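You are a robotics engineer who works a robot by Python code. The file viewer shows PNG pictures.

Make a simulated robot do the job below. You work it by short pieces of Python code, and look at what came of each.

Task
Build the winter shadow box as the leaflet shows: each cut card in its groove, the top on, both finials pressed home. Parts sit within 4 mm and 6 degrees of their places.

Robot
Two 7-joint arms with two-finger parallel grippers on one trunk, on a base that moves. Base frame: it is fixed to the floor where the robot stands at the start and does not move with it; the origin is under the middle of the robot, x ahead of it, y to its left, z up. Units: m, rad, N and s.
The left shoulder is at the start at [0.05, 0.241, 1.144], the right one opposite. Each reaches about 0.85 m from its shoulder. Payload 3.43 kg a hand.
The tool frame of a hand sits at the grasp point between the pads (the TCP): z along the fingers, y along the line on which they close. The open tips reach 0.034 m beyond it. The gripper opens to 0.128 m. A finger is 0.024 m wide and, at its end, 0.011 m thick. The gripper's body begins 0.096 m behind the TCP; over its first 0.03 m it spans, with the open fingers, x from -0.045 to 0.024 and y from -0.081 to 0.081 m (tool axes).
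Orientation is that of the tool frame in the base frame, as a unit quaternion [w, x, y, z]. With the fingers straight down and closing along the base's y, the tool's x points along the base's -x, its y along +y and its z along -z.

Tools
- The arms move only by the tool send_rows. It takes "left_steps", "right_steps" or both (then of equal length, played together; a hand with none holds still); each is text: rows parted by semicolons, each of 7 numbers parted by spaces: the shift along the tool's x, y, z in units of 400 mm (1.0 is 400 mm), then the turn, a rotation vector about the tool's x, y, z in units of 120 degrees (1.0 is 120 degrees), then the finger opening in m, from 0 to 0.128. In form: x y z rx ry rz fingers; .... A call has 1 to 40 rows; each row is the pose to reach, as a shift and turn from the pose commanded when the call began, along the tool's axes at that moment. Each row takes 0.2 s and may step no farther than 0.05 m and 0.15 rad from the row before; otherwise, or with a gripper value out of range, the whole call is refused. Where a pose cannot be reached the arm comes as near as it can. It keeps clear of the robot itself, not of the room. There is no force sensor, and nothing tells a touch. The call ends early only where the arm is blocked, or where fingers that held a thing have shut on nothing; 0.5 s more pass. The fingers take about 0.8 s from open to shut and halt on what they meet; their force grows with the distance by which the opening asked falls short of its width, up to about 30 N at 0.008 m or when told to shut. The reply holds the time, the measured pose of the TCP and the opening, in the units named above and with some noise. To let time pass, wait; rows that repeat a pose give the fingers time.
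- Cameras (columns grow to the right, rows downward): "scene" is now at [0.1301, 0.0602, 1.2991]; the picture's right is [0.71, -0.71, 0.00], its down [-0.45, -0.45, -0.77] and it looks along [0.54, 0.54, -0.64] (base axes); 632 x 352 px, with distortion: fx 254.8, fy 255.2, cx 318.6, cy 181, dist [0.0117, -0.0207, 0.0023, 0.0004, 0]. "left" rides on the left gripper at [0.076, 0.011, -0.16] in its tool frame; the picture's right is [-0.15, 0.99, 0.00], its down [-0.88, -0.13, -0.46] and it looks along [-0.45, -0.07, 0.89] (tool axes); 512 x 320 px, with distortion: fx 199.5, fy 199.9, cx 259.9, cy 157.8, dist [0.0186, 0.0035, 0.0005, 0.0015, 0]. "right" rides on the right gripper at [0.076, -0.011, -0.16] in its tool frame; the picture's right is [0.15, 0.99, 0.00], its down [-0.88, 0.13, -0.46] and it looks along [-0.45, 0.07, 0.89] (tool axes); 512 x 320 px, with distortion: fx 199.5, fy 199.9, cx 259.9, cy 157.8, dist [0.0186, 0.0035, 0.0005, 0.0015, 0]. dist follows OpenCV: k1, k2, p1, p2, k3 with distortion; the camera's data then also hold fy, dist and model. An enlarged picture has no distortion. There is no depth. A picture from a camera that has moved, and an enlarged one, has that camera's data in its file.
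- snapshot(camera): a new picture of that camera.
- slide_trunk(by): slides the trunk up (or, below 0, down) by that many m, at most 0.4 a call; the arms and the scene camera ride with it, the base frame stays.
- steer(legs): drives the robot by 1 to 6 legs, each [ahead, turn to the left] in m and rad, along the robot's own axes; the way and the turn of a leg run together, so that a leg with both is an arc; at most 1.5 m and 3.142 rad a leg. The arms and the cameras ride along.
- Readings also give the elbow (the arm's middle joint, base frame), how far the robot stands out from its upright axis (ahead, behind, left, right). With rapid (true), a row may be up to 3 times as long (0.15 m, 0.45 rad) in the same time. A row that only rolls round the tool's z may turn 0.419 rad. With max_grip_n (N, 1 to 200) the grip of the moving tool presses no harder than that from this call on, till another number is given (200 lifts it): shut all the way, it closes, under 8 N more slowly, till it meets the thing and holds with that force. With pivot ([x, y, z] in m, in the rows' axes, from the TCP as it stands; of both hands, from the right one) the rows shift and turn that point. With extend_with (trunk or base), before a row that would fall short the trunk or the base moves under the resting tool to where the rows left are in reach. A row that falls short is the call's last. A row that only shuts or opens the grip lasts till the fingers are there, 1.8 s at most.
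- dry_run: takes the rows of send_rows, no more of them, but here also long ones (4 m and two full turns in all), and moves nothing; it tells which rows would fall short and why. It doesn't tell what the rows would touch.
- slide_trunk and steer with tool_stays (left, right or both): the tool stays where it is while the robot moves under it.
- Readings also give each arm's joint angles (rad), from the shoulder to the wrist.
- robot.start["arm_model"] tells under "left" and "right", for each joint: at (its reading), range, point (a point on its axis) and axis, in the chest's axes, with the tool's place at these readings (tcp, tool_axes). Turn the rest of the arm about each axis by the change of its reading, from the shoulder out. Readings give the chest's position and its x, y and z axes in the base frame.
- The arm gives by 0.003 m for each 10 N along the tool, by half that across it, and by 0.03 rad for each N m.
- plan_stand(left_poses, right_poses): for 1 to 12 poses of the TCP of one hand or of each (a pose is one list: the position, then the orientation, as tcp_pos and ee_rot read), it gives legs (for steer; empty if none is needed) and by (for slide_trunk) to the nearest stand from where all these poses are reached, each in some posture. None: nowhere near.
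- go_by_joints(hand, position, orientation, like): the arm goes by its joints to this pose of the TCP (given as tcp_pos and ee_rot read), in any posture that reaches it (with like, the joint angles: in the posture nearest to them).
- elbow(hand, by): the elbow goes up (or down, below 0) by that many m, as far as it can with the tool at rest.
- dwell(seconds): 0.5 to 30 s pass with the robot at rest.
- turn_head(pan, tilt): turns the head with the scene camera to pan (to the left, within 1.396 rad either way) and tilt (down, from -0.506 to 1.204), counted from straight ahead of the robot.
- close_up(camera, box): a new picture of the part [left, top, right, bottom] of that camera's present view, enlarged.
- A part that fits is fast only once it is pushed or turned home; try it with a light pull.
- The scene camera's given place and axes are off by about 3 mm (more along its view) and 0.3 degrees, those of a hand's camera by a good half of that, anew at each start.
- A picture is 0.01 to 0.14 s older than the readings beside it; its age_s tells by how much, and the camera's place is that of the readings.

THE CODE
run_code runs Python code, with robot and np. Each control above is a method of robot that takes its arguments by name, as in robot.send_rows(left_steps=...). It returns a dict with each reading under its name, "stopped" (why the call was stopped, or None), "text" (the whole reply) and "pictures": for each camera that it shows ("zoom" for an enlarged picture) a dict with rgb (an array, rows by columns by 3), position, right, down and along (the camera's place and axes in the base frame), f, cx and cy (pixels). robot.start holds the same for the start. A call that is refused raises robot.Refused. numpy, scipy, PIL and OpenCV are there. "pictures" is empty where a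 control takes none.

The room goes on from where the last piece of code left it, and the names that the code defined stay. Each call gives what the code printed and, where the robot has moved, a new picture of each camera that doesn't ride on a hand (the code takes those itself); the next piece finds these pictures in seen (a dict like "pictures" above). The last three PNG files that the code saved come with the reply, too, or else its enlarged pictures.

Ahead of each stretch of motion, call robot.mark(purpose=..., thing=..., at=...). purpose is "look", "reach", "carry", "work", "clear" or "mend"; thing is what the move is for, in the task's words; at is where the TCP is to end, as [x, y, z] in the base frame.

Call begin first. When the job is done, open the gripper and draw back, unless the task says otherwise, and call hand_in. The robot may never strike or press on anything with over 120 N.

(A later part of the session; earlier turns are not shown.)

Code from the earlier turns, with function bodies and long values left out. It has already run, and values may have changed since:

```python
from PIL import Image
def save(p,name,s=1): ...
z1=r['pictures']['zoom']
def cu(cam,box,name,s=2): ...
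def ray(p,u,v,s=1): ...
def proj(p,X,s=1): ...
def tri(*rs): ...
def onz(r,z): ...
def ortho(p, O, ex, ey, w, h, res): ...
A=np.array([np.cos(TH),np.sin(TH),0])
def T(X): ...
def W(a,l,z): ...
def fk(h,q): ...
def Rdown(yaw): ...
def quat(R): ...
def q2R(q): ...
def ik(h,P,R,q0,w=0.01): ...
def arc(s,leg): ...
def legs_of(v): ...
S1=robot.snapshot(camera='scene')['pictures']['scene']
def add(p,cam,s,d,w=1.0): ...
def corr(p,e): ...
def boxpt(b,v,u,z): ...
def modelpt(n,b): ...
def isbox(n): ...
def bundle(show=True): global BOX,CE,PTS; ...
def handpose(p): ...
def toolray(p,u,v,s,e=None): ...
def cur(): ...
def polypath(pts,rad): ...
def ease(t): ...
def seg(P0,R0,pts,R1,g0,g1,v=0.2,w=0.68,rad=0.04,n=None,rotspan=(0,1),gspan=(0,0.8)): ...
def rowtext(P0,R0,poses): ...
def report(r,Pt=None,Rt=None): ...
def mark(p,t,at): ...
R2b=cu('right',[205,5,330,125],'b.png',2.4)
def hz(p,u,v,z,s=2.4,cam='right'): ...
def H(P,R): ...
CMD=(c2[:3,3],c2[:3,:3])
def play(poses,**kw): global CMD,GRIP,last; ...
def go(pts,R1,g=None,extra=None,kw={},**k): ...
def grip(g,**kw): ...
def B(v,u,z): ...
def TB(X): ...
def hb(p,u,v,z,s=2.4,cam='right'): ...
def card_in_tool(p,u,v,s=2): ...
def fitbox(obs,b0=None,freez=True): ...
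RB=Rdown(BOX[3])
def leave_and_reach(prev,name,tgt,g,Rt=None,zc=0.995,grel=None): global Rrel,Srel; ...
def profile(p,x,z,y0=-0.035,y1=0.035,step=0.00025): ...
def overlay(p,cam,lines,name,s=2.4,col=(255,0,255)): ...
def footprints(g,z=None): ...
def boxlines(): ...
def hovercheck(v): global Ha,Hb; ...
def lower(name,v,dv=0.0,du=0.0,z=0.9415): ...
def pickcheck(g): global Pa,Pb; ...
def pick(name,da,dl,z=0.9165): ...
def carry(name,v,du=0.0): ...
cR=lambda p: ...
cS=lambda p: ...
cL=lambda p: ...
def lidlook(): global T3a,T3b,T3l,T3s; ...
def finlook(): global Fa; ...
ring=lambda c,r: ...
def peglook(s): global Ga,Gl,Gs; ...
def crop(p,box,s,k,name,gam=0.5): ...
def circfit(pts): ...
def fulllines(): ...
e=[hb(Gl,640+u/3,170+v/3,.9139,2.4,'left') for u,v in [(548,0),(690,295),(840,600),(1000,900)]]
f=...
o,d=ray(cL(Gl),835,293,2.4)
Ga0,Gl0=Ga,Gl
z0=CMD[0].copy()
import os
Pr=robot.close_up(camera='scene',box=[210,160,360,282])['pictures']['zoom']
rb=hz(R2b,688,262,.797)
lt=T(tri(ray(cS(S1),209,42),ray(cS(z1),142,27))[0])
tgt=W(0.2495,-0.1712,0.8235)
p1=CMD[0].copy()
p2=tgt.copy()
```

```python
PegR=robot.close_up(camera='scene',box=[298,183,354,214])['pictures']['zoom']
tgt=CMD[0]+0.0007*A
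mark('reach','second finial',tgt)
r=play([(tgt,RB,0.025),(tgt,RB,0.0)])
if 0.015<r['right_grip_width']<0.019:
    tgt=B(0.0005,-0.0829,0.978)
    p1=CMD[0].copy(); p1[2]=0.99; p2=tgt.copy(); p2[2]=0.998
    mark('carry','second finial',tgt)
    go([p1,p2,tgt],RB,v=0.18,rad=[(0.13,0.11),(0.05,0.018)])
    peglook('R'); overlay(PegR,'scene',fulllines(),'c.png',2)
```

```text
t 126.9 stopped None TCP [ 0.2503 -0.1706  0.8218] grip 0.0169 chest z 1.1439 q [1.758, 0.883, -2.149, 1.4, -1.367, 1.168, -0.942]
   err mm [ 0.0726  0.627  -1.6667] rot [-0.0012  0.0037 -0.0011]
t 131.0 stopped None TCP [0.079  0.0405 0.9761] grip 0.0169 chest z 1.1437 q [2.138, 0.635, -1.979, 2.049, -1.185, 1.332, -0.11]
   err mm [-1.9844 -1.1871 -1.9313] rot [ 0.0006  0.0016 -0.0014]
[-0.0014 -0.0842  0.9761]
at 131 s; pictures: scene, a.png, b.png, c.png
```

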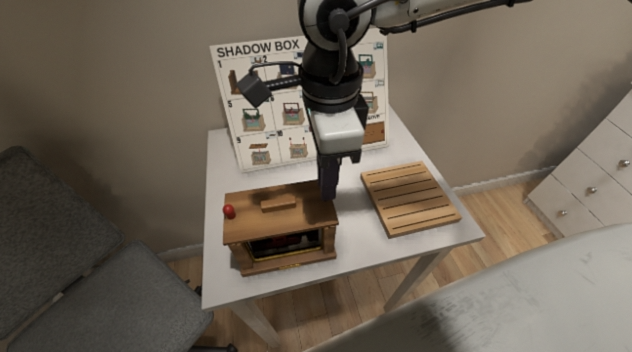

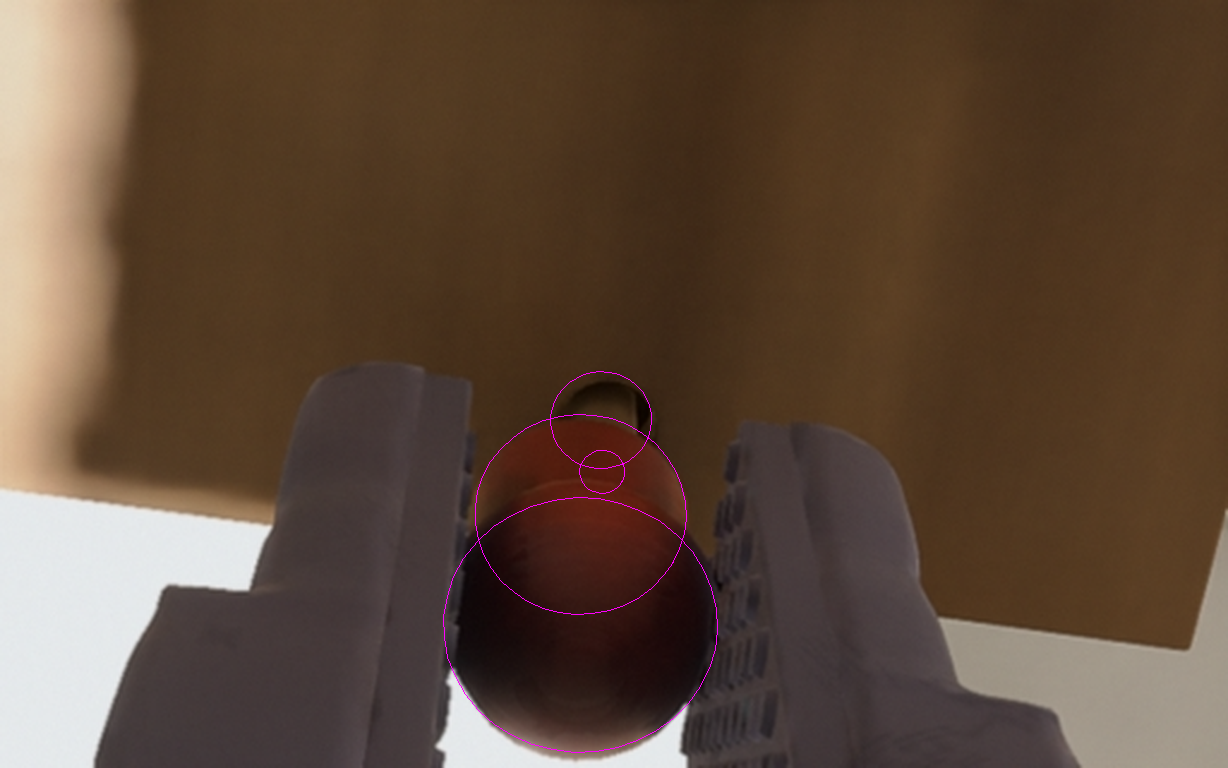

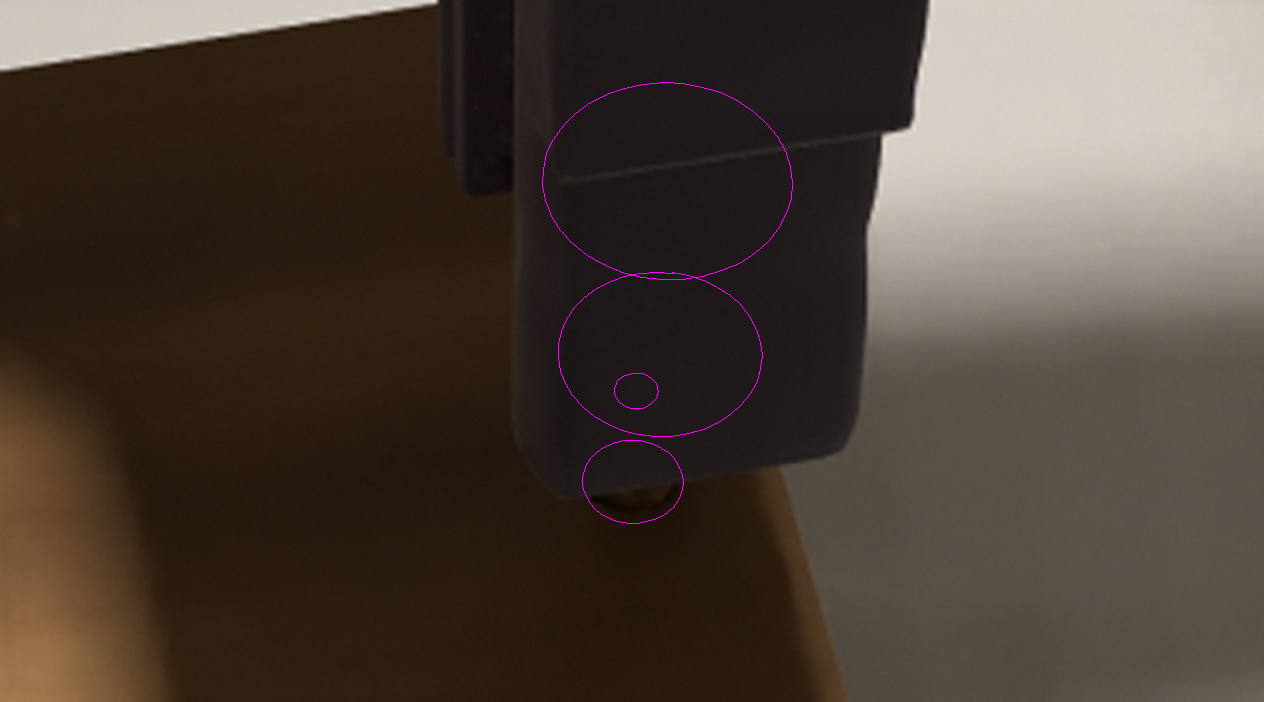

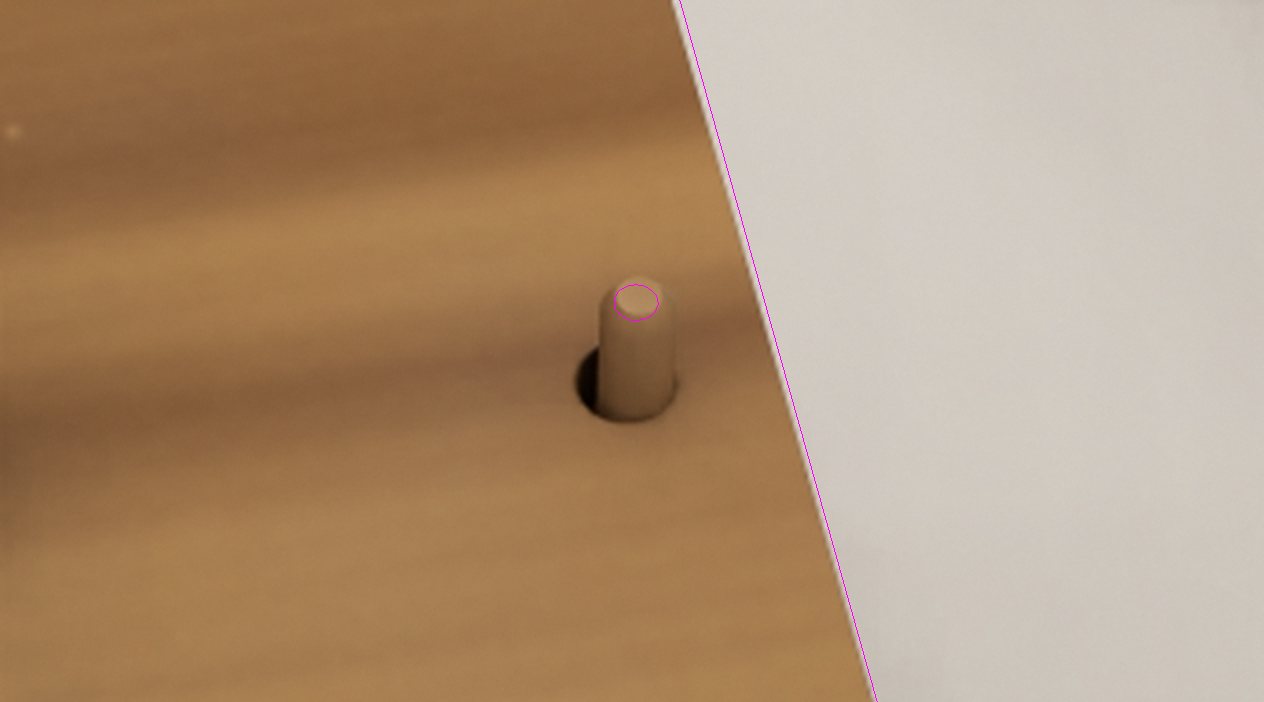

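```python
crop(Ga,(440,330,740,560),2.4,4,'a.png')
overlay(Gs,'scene',footprints(0.0169)+fulllines(),'b.png',2)
P,R=cur()
print('hole',onz(toolray(Ga,606,428,2.4),P[2]-0.9139),'pegline',onz(toolray(Ga,599,425,2.4),P[2]-0.9139))
print('lid corner',onz(toolray(Ga,1190,651,2.4),P[2]-0.9139),'edge',onz(toolray(Ga,0,489,2.4),P[2]-0.9139))
print('foot edge',onz(toolray(Ga,580,418,2.4),0.0425))
```

```text
hole [0.0008 0.0019 0.0622] pegline [0.001  0.0013 0.0622]
lid corner [-0.011   0.0525  0.0622] edge [-0.0114 -0.0454  0.0622]
foot edge [ 0.0078 -0.0012  0.0425]
at 131 s; pictures: a.png, b.png
```

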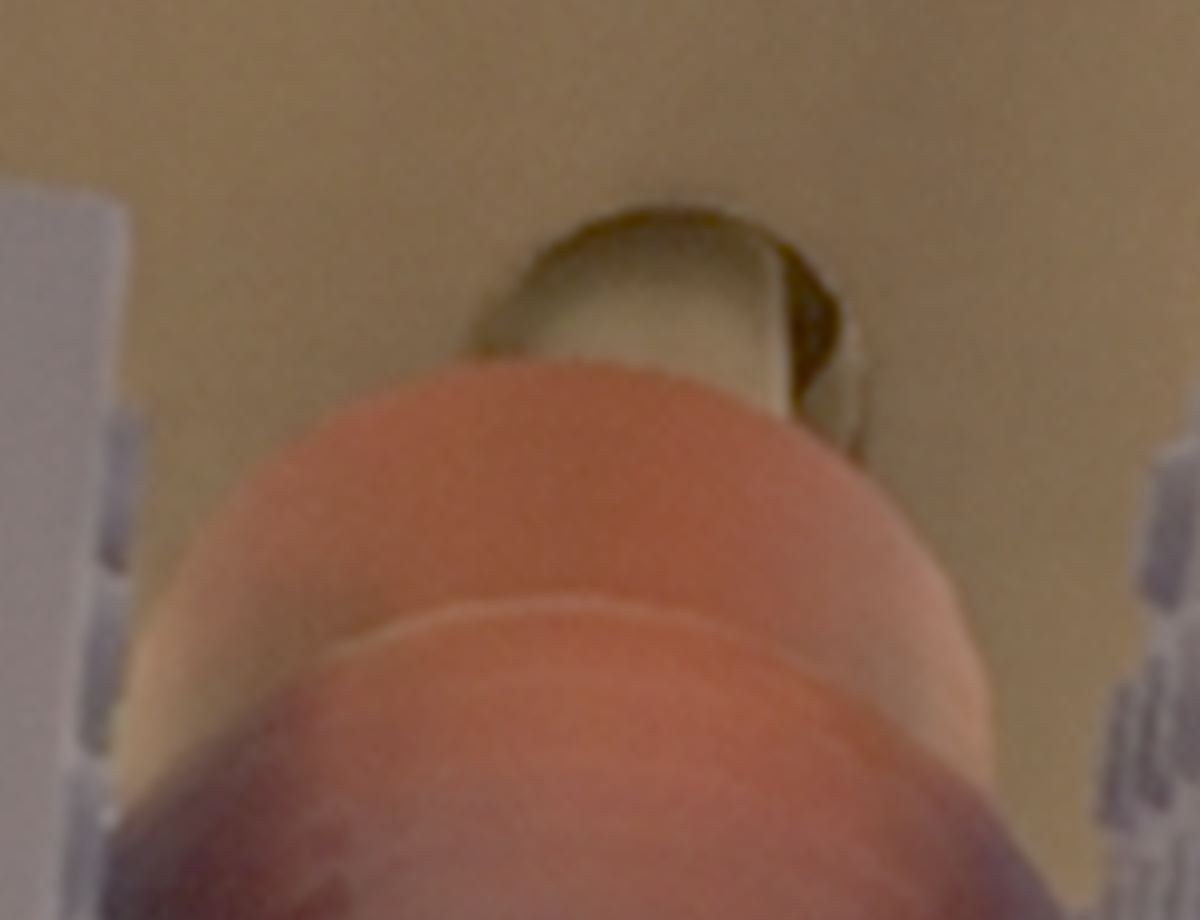

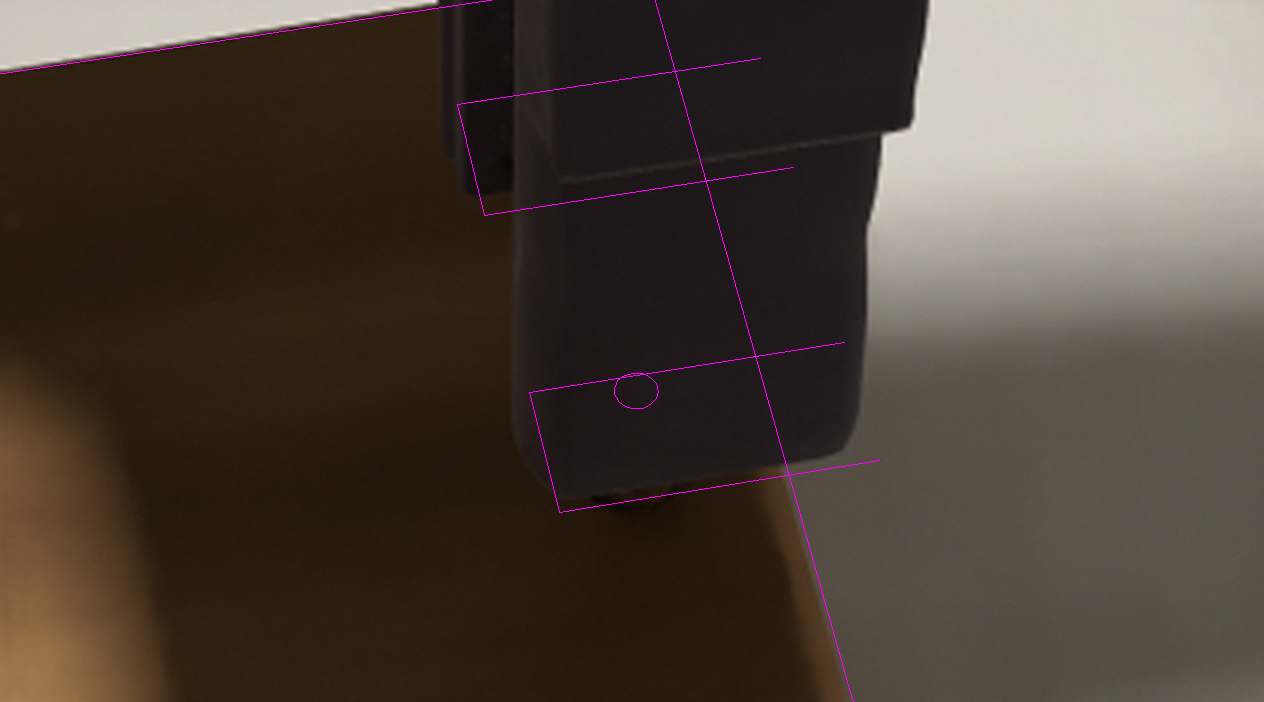

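```python
c=TB(CMD[0]); tgt=B(c[0]+0.0012,c[1]+0.0001,0.9655)
mark('carry','second finial',tgt)
go([B(c[0]+0.0012,c[1]+0.0001,0.975),tgt],RB,v=0.025,rad=0.002)
peglook('R')
```

```text
t 132.1 stopped None TCP [0.0819 0.0424 0.9631] grip 0.0169 chest z 1.1437 q [2.114, 0.634, -1.995, 2.053, -1.216, 1.309, -0.105]
   err mm [-0.2665  0.7101 -2.3601] rot [ 0.0023  0.0031 -0.001 ]
[ 0.0014 -0.0821  0.9631]
at 132 s; pictures: scene, a.png, b.png, c.png
```

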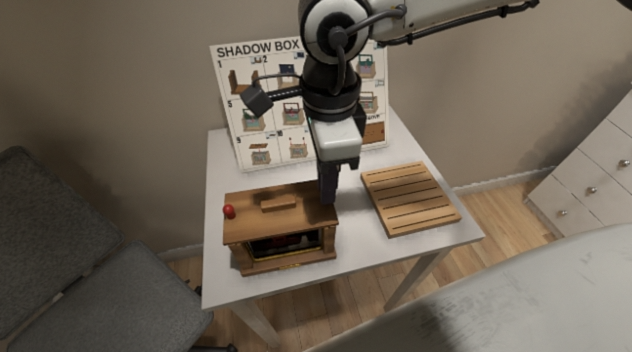

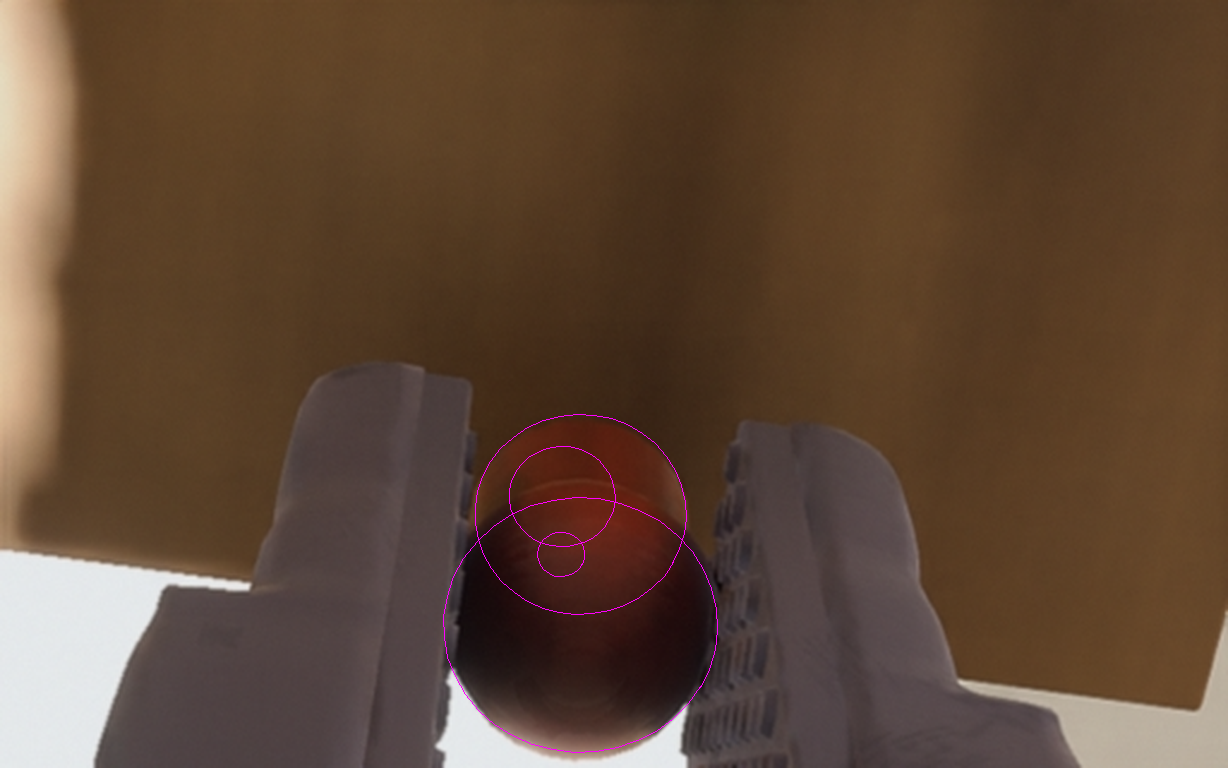

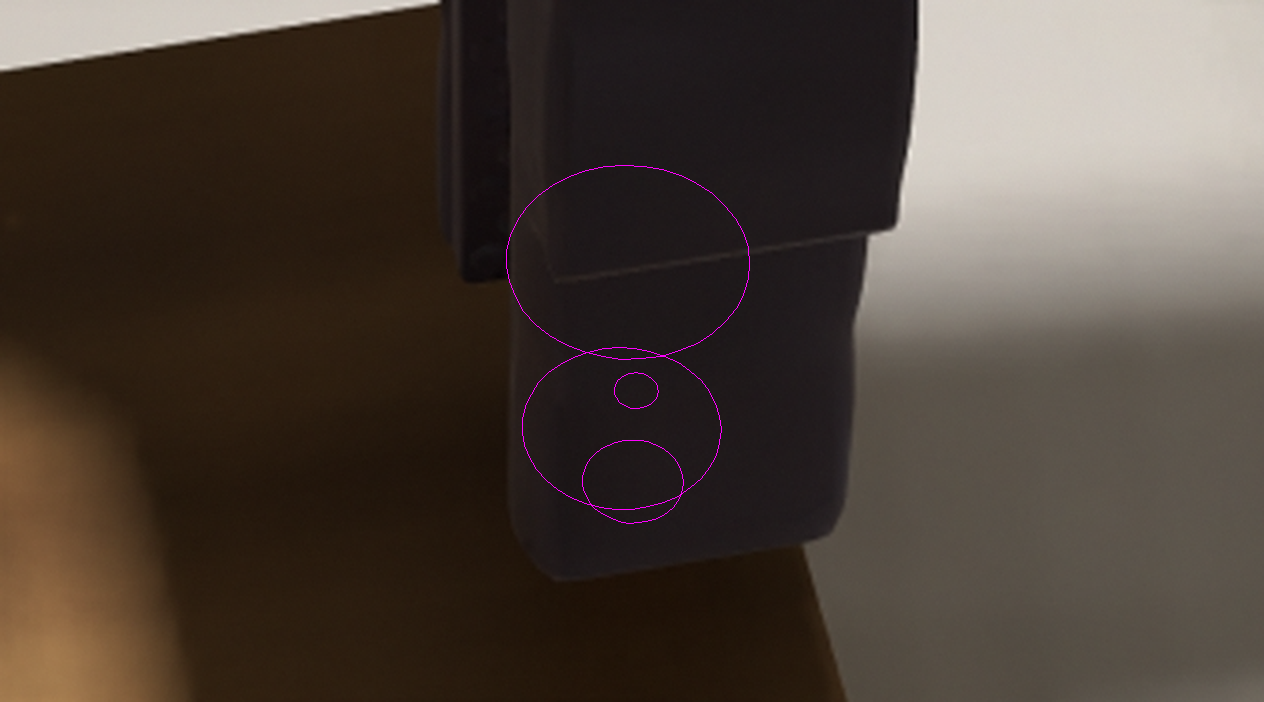

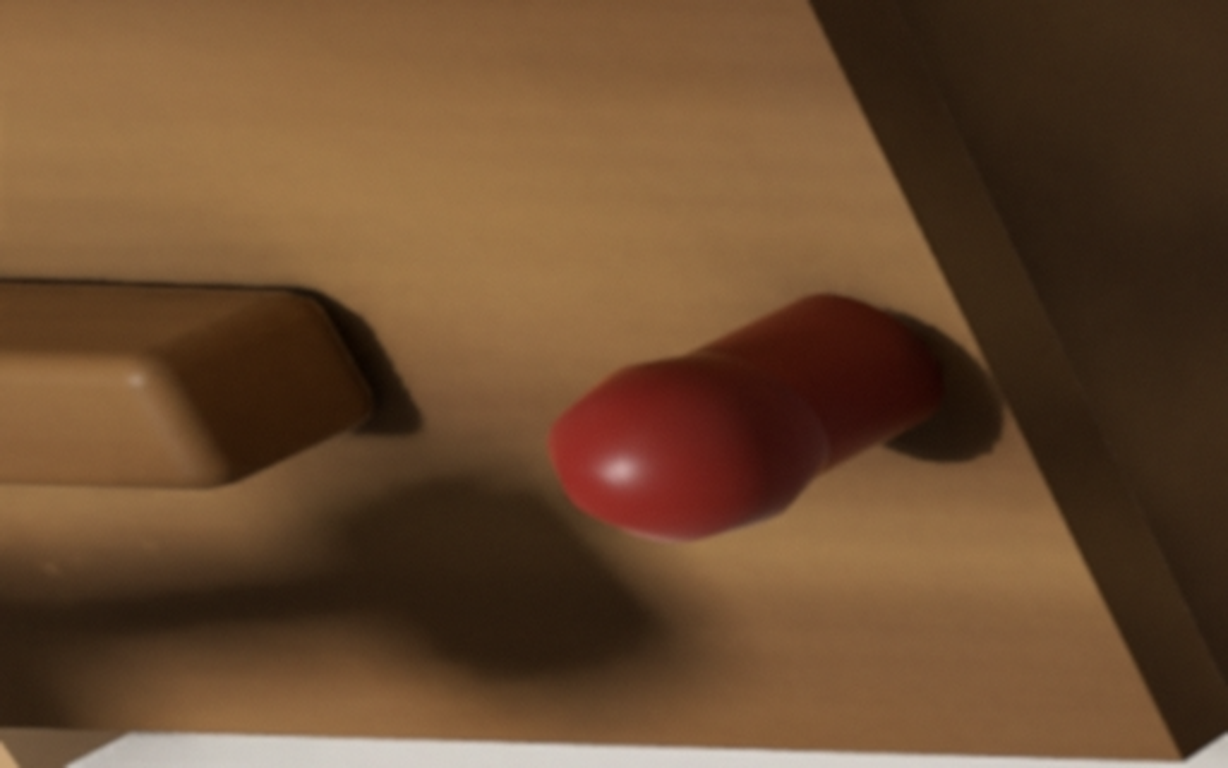

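```python
tgt=CMD[0].copy(); tgt[2]=0.9495
mark('work','second finial',B(0,-0.0827,0.957))
go([tgt],RB,v=0.02)
peglook('R')
Pr=robot.close_up(camera='scene',box=[210,160,360,282])['pictures']['zoom']; overlay(Pr,'scene',fulllines(),'c.png',2)
```

```text
t 133.8 stopped None TCP [0.0815 0.0421 0.9547] grip 0.017 chest z 1.1437 q [2.107, 0.627, -2.023, 2.058, -1.232, 1.278, -0.099]
   err mm [-0.6811  0.4146  5.1801] rot [ 0.      0.0042 -0.0003]
[ 0.001  -0.0824  0.9547]
at 134 s; pictures: scene, a.png, b.png, c.png
```

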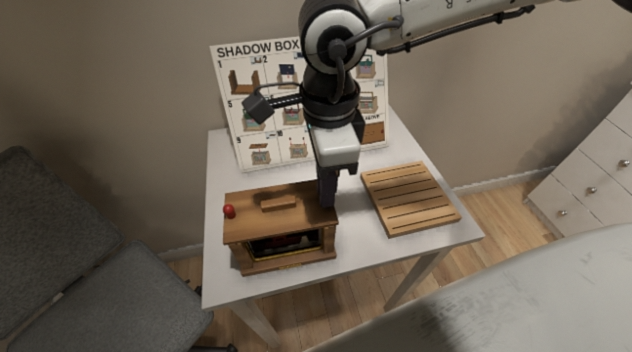

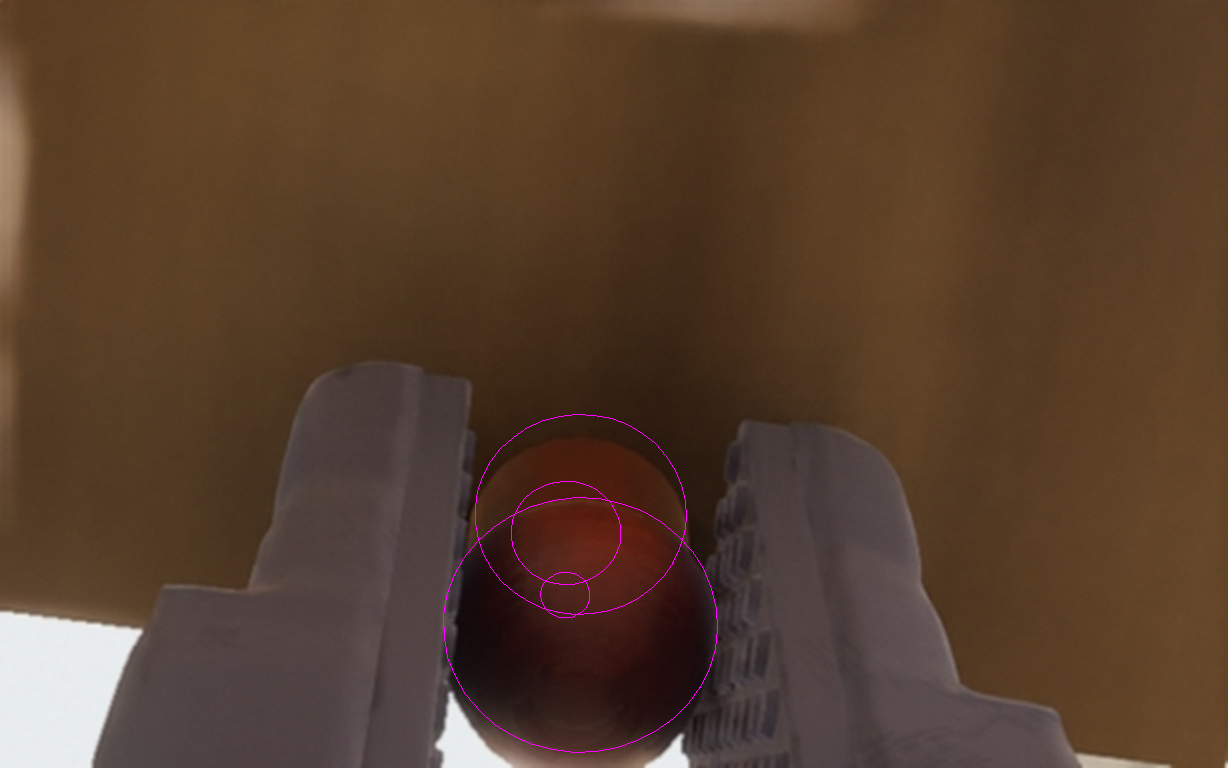

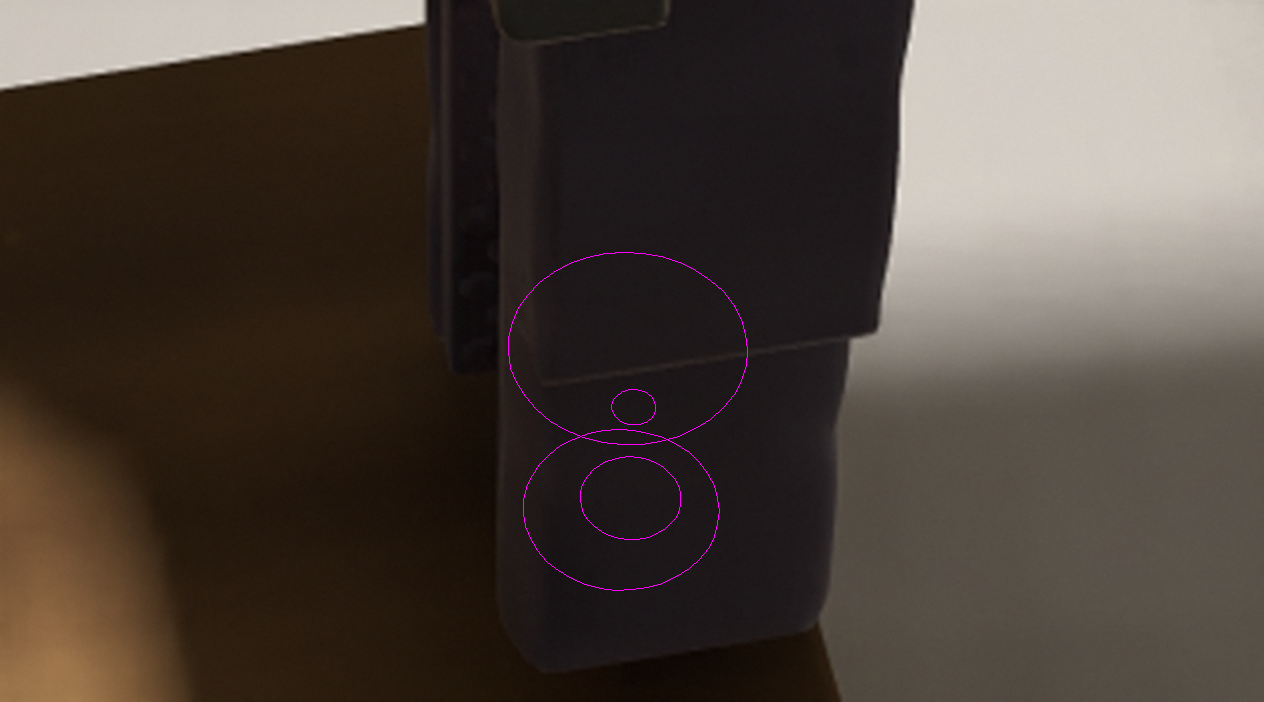

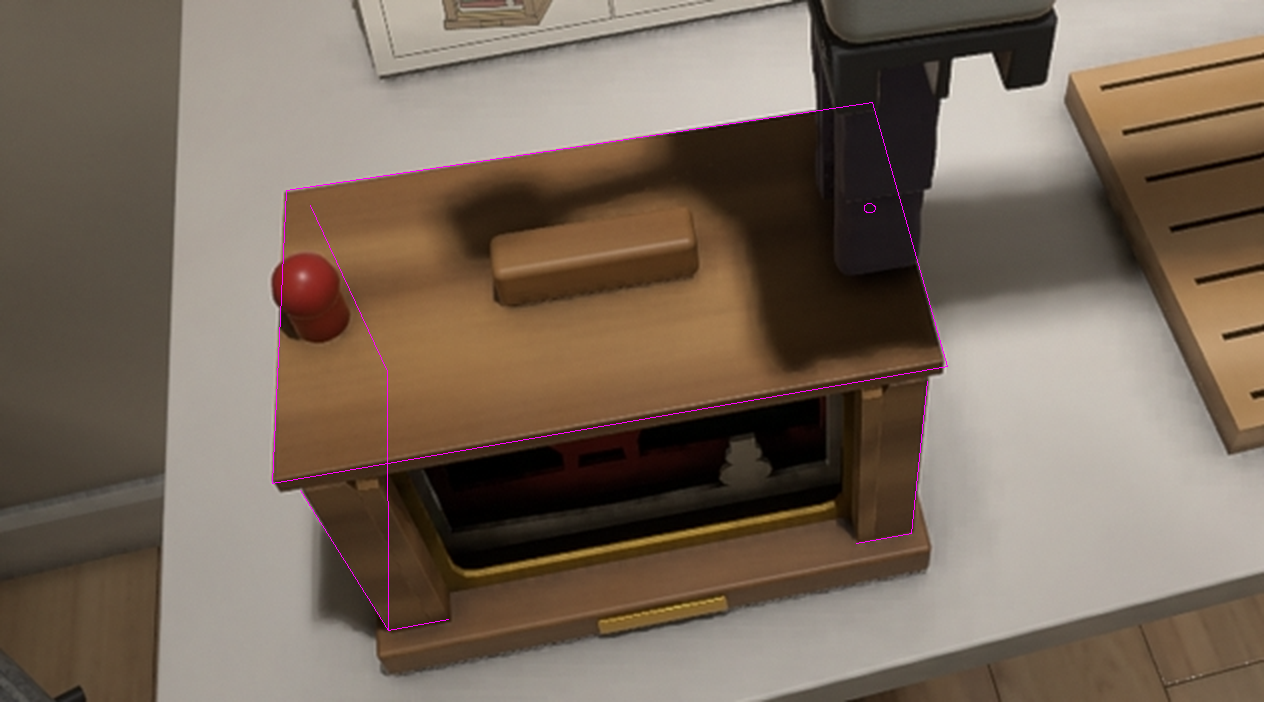

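```python
tgt=CMD[0].copy(); tgt[2]=0.9555
mark('work','second finial',tgt+[0,0,0.0055])
go([tgt],RB,n=2)
Ga0=robot.close_up(camera='right',box=[205,105,325,180])['pictures']['zoom']
z0=CMD[0].copy()
play([(z0+[0,0,dz],RB,0.0) for dz in (0.0003,0.0012,0.003,0.0048,0.0055)],max_grip_n=2)
Ga1=robot.close_up(camera='right',box=[205,105,325,180])['pictures']['zoom']
crop(Ga0,(0,0,1228,768),2.4,1,'a.png'); crop(Ga1,(0,0,1228,768),2.4,1,'b.png')
Pr=robot.close_up(camera='scene',box=[210,160,360,282])['pictures']['zoom']; overlay(Pr,'scene',fulllines(),'c.png',2)
```

```text
t 134.3 stopped None TCP [0.0817 0.0428 0.9531] grip 0.0169 chest z 1.1435 q [2.108, 0.625, -2.021, 2.056, -1.229, 1.279, -0.099]
   err mm [-0.5004  1.1422 -2.4037] rot [0.0027 0.0036 0.0004]
t 135.6 stopped None TCP [0.0812 0.0424 0.9596] grip 0.0186 chest z 1.1438 q [2.117, 0.627, -2.012, 2.058, -1.222, 1.29, -0.099]
   err mm [-0.9756  0.7317 -1.4125] rot [-0.0022  0.0018 -0.0008]
at 136 s; pictures: scene, a.png, b.png, c.png
```

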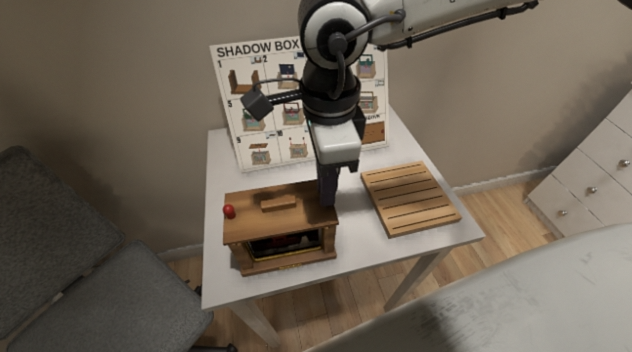

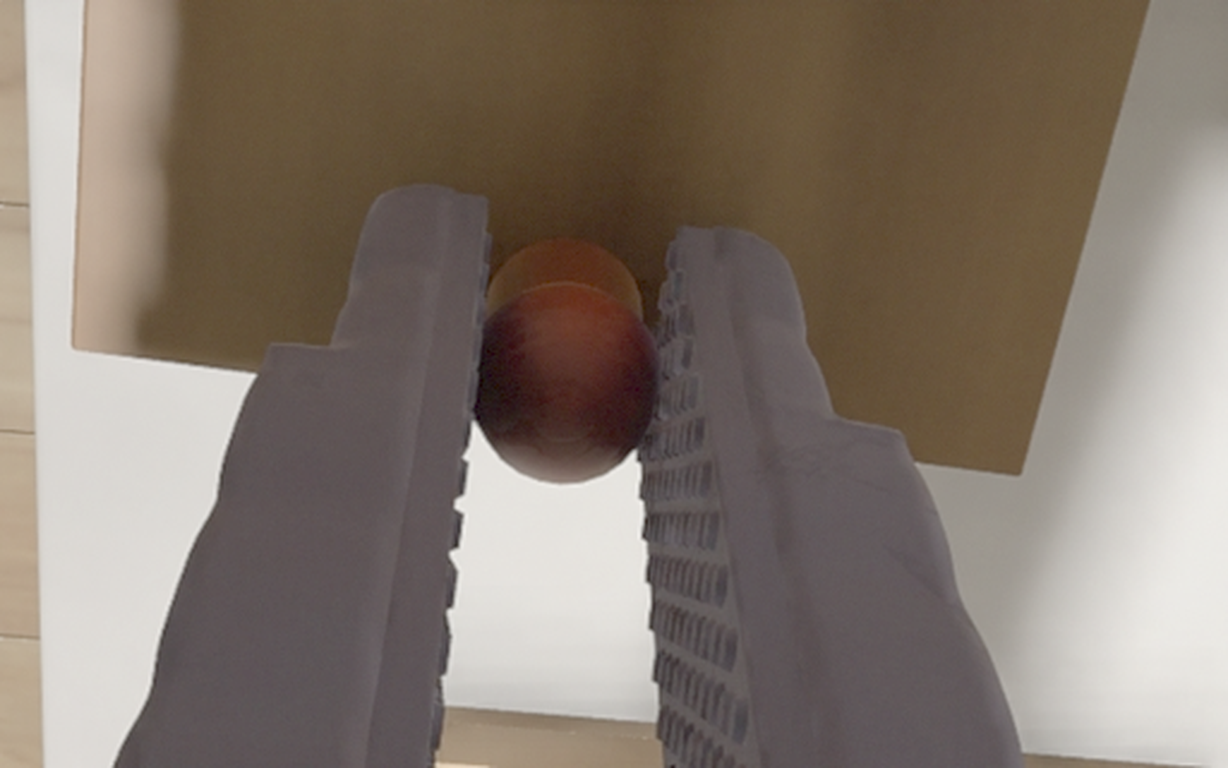

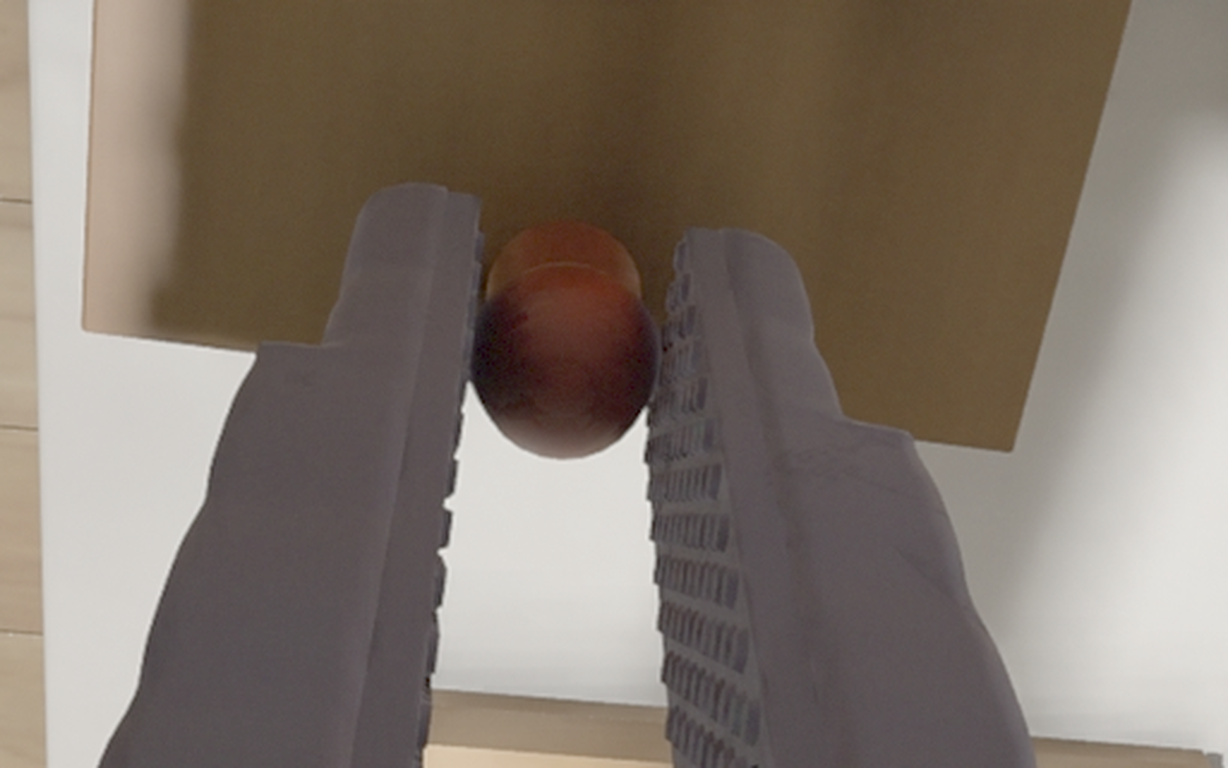

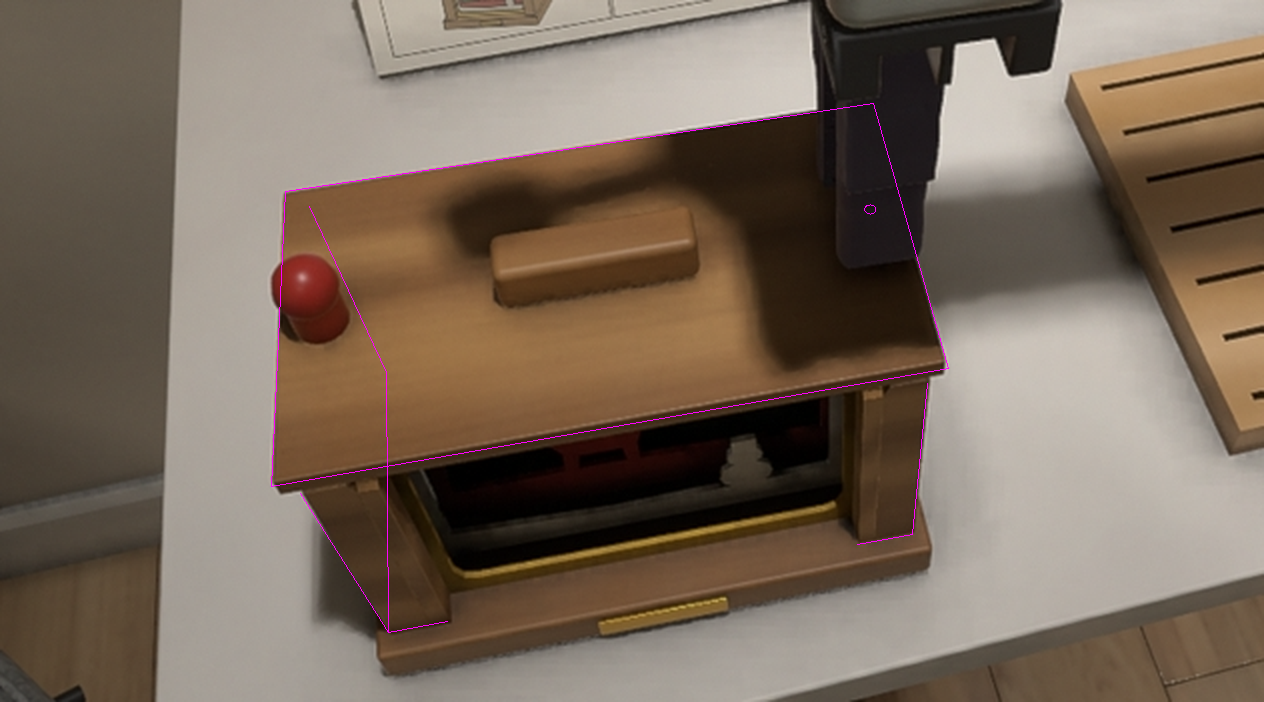

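```python
tgt=W(0.07,-0.09,1.07)
mark('clear','second finial',tgt)
p0=CMD[0].copy()
poses=[(p0,RB,0.045)]+seg(p0,RB,[p0+[0,0,0.085],tgt],RB,0.045,0.09,v=0.18,rad=[(0.05,0.06)])
play(poses,max_grip_n=200)
E1=cu('scene',[210,160,360,282],'a.png',2)
E2=cu('left',[0,105,120,190],'b.png',2.4)
E3=cu('right',[170,0,370,110],'c.png',2.4)
```

```text
t 138.2 stopped None TCP [ 0.068  -0.0885  1.0686] grip 0.0882 chest z 1.1442 q [2.379, 1.056, -1.941, 2.093, -1.075, 1.684, -0.391]
   err mm [-1.9932  1.5404 -1.4354] rot [-0.0028 -0.0004 -0.001 ]
at 138 s; pictures: scene, a.png, b.png, c.png
```

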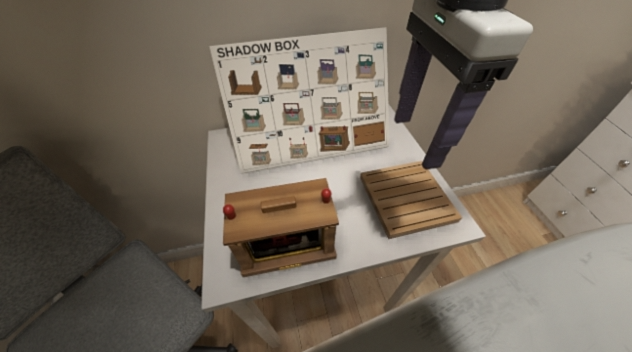

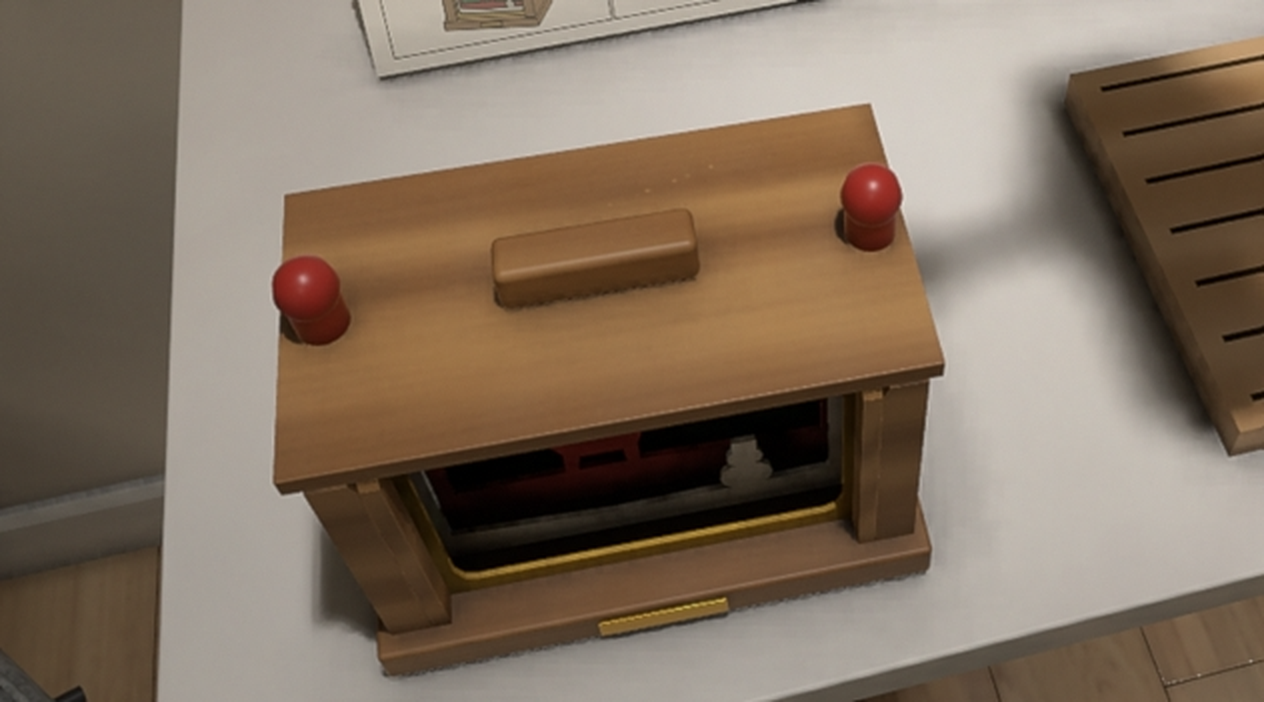

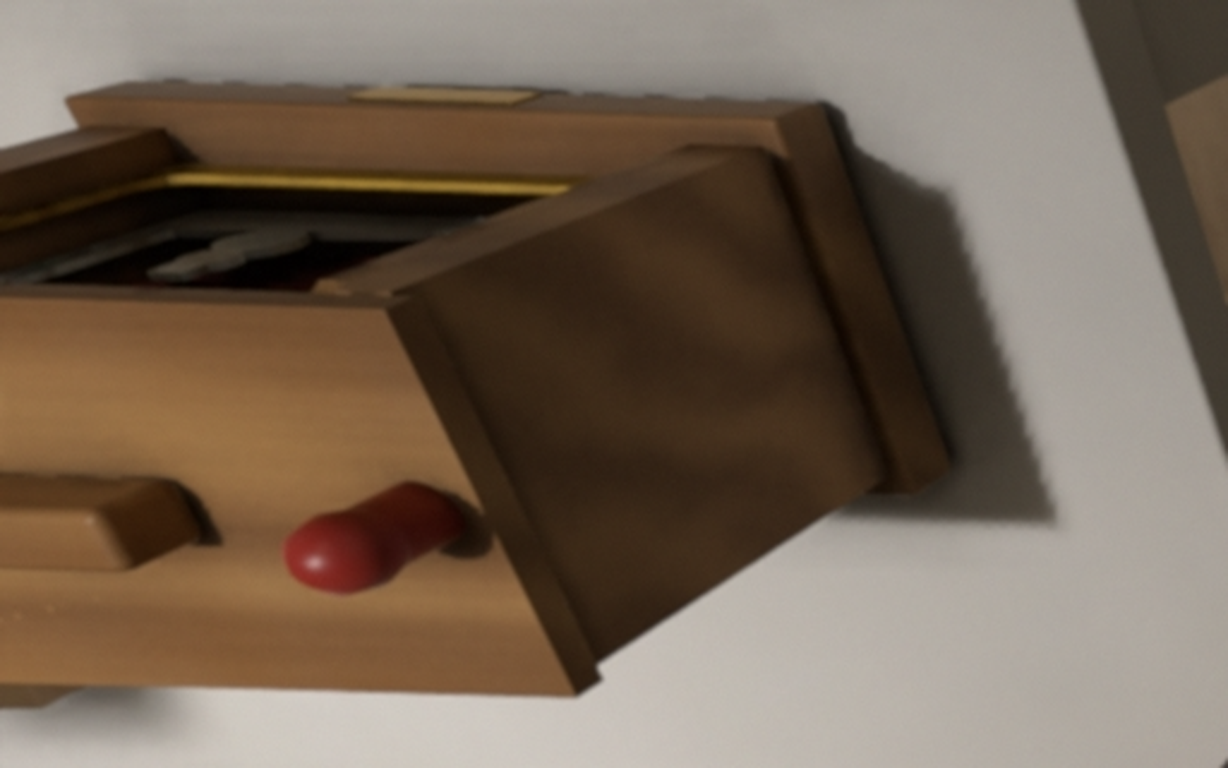

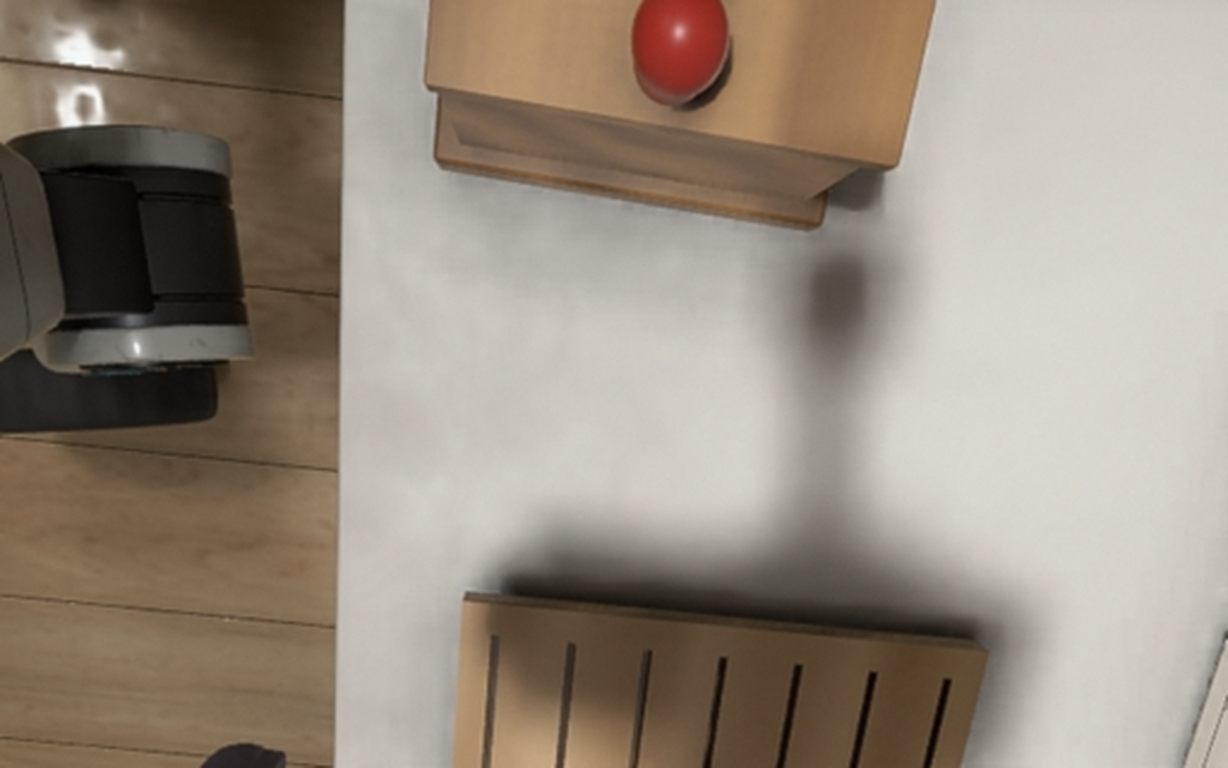

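```python
print('foot fronts',hb(E1,322,343,.9139,2,'scene'),hb(E1,872,250,.9139,2,'scene'))
print('heads',hb(E1,306,288,.935,2,'scene'),hb(E1,871,195,.935,2,'scene'))
print('top corners',[hb(E1,u,v,.9139,2,'scene') for u,v in [(286,195),(870,104),(943,363),(274,483)]])
```

```text
foot fronts [-0.007   0.0828  0.9139] [-0.0059 -0.0823  0.9139]
heads [-0.0017  0.0819  0.935 ] [-0.0005 -0.0826  0.935 ]
top corners [array([0.0503, 0.0952, 0.9139]), array([ 0.0515, -0.0939,  0.9139]), array([-0.0485, -0.0941,  0.9139]), array([-0.0497,  0.0947,  0.9139])]
at 138 s; pictures: none, as the robot has not moved
```

Request:
hand_in()

```text
Handed in.
```

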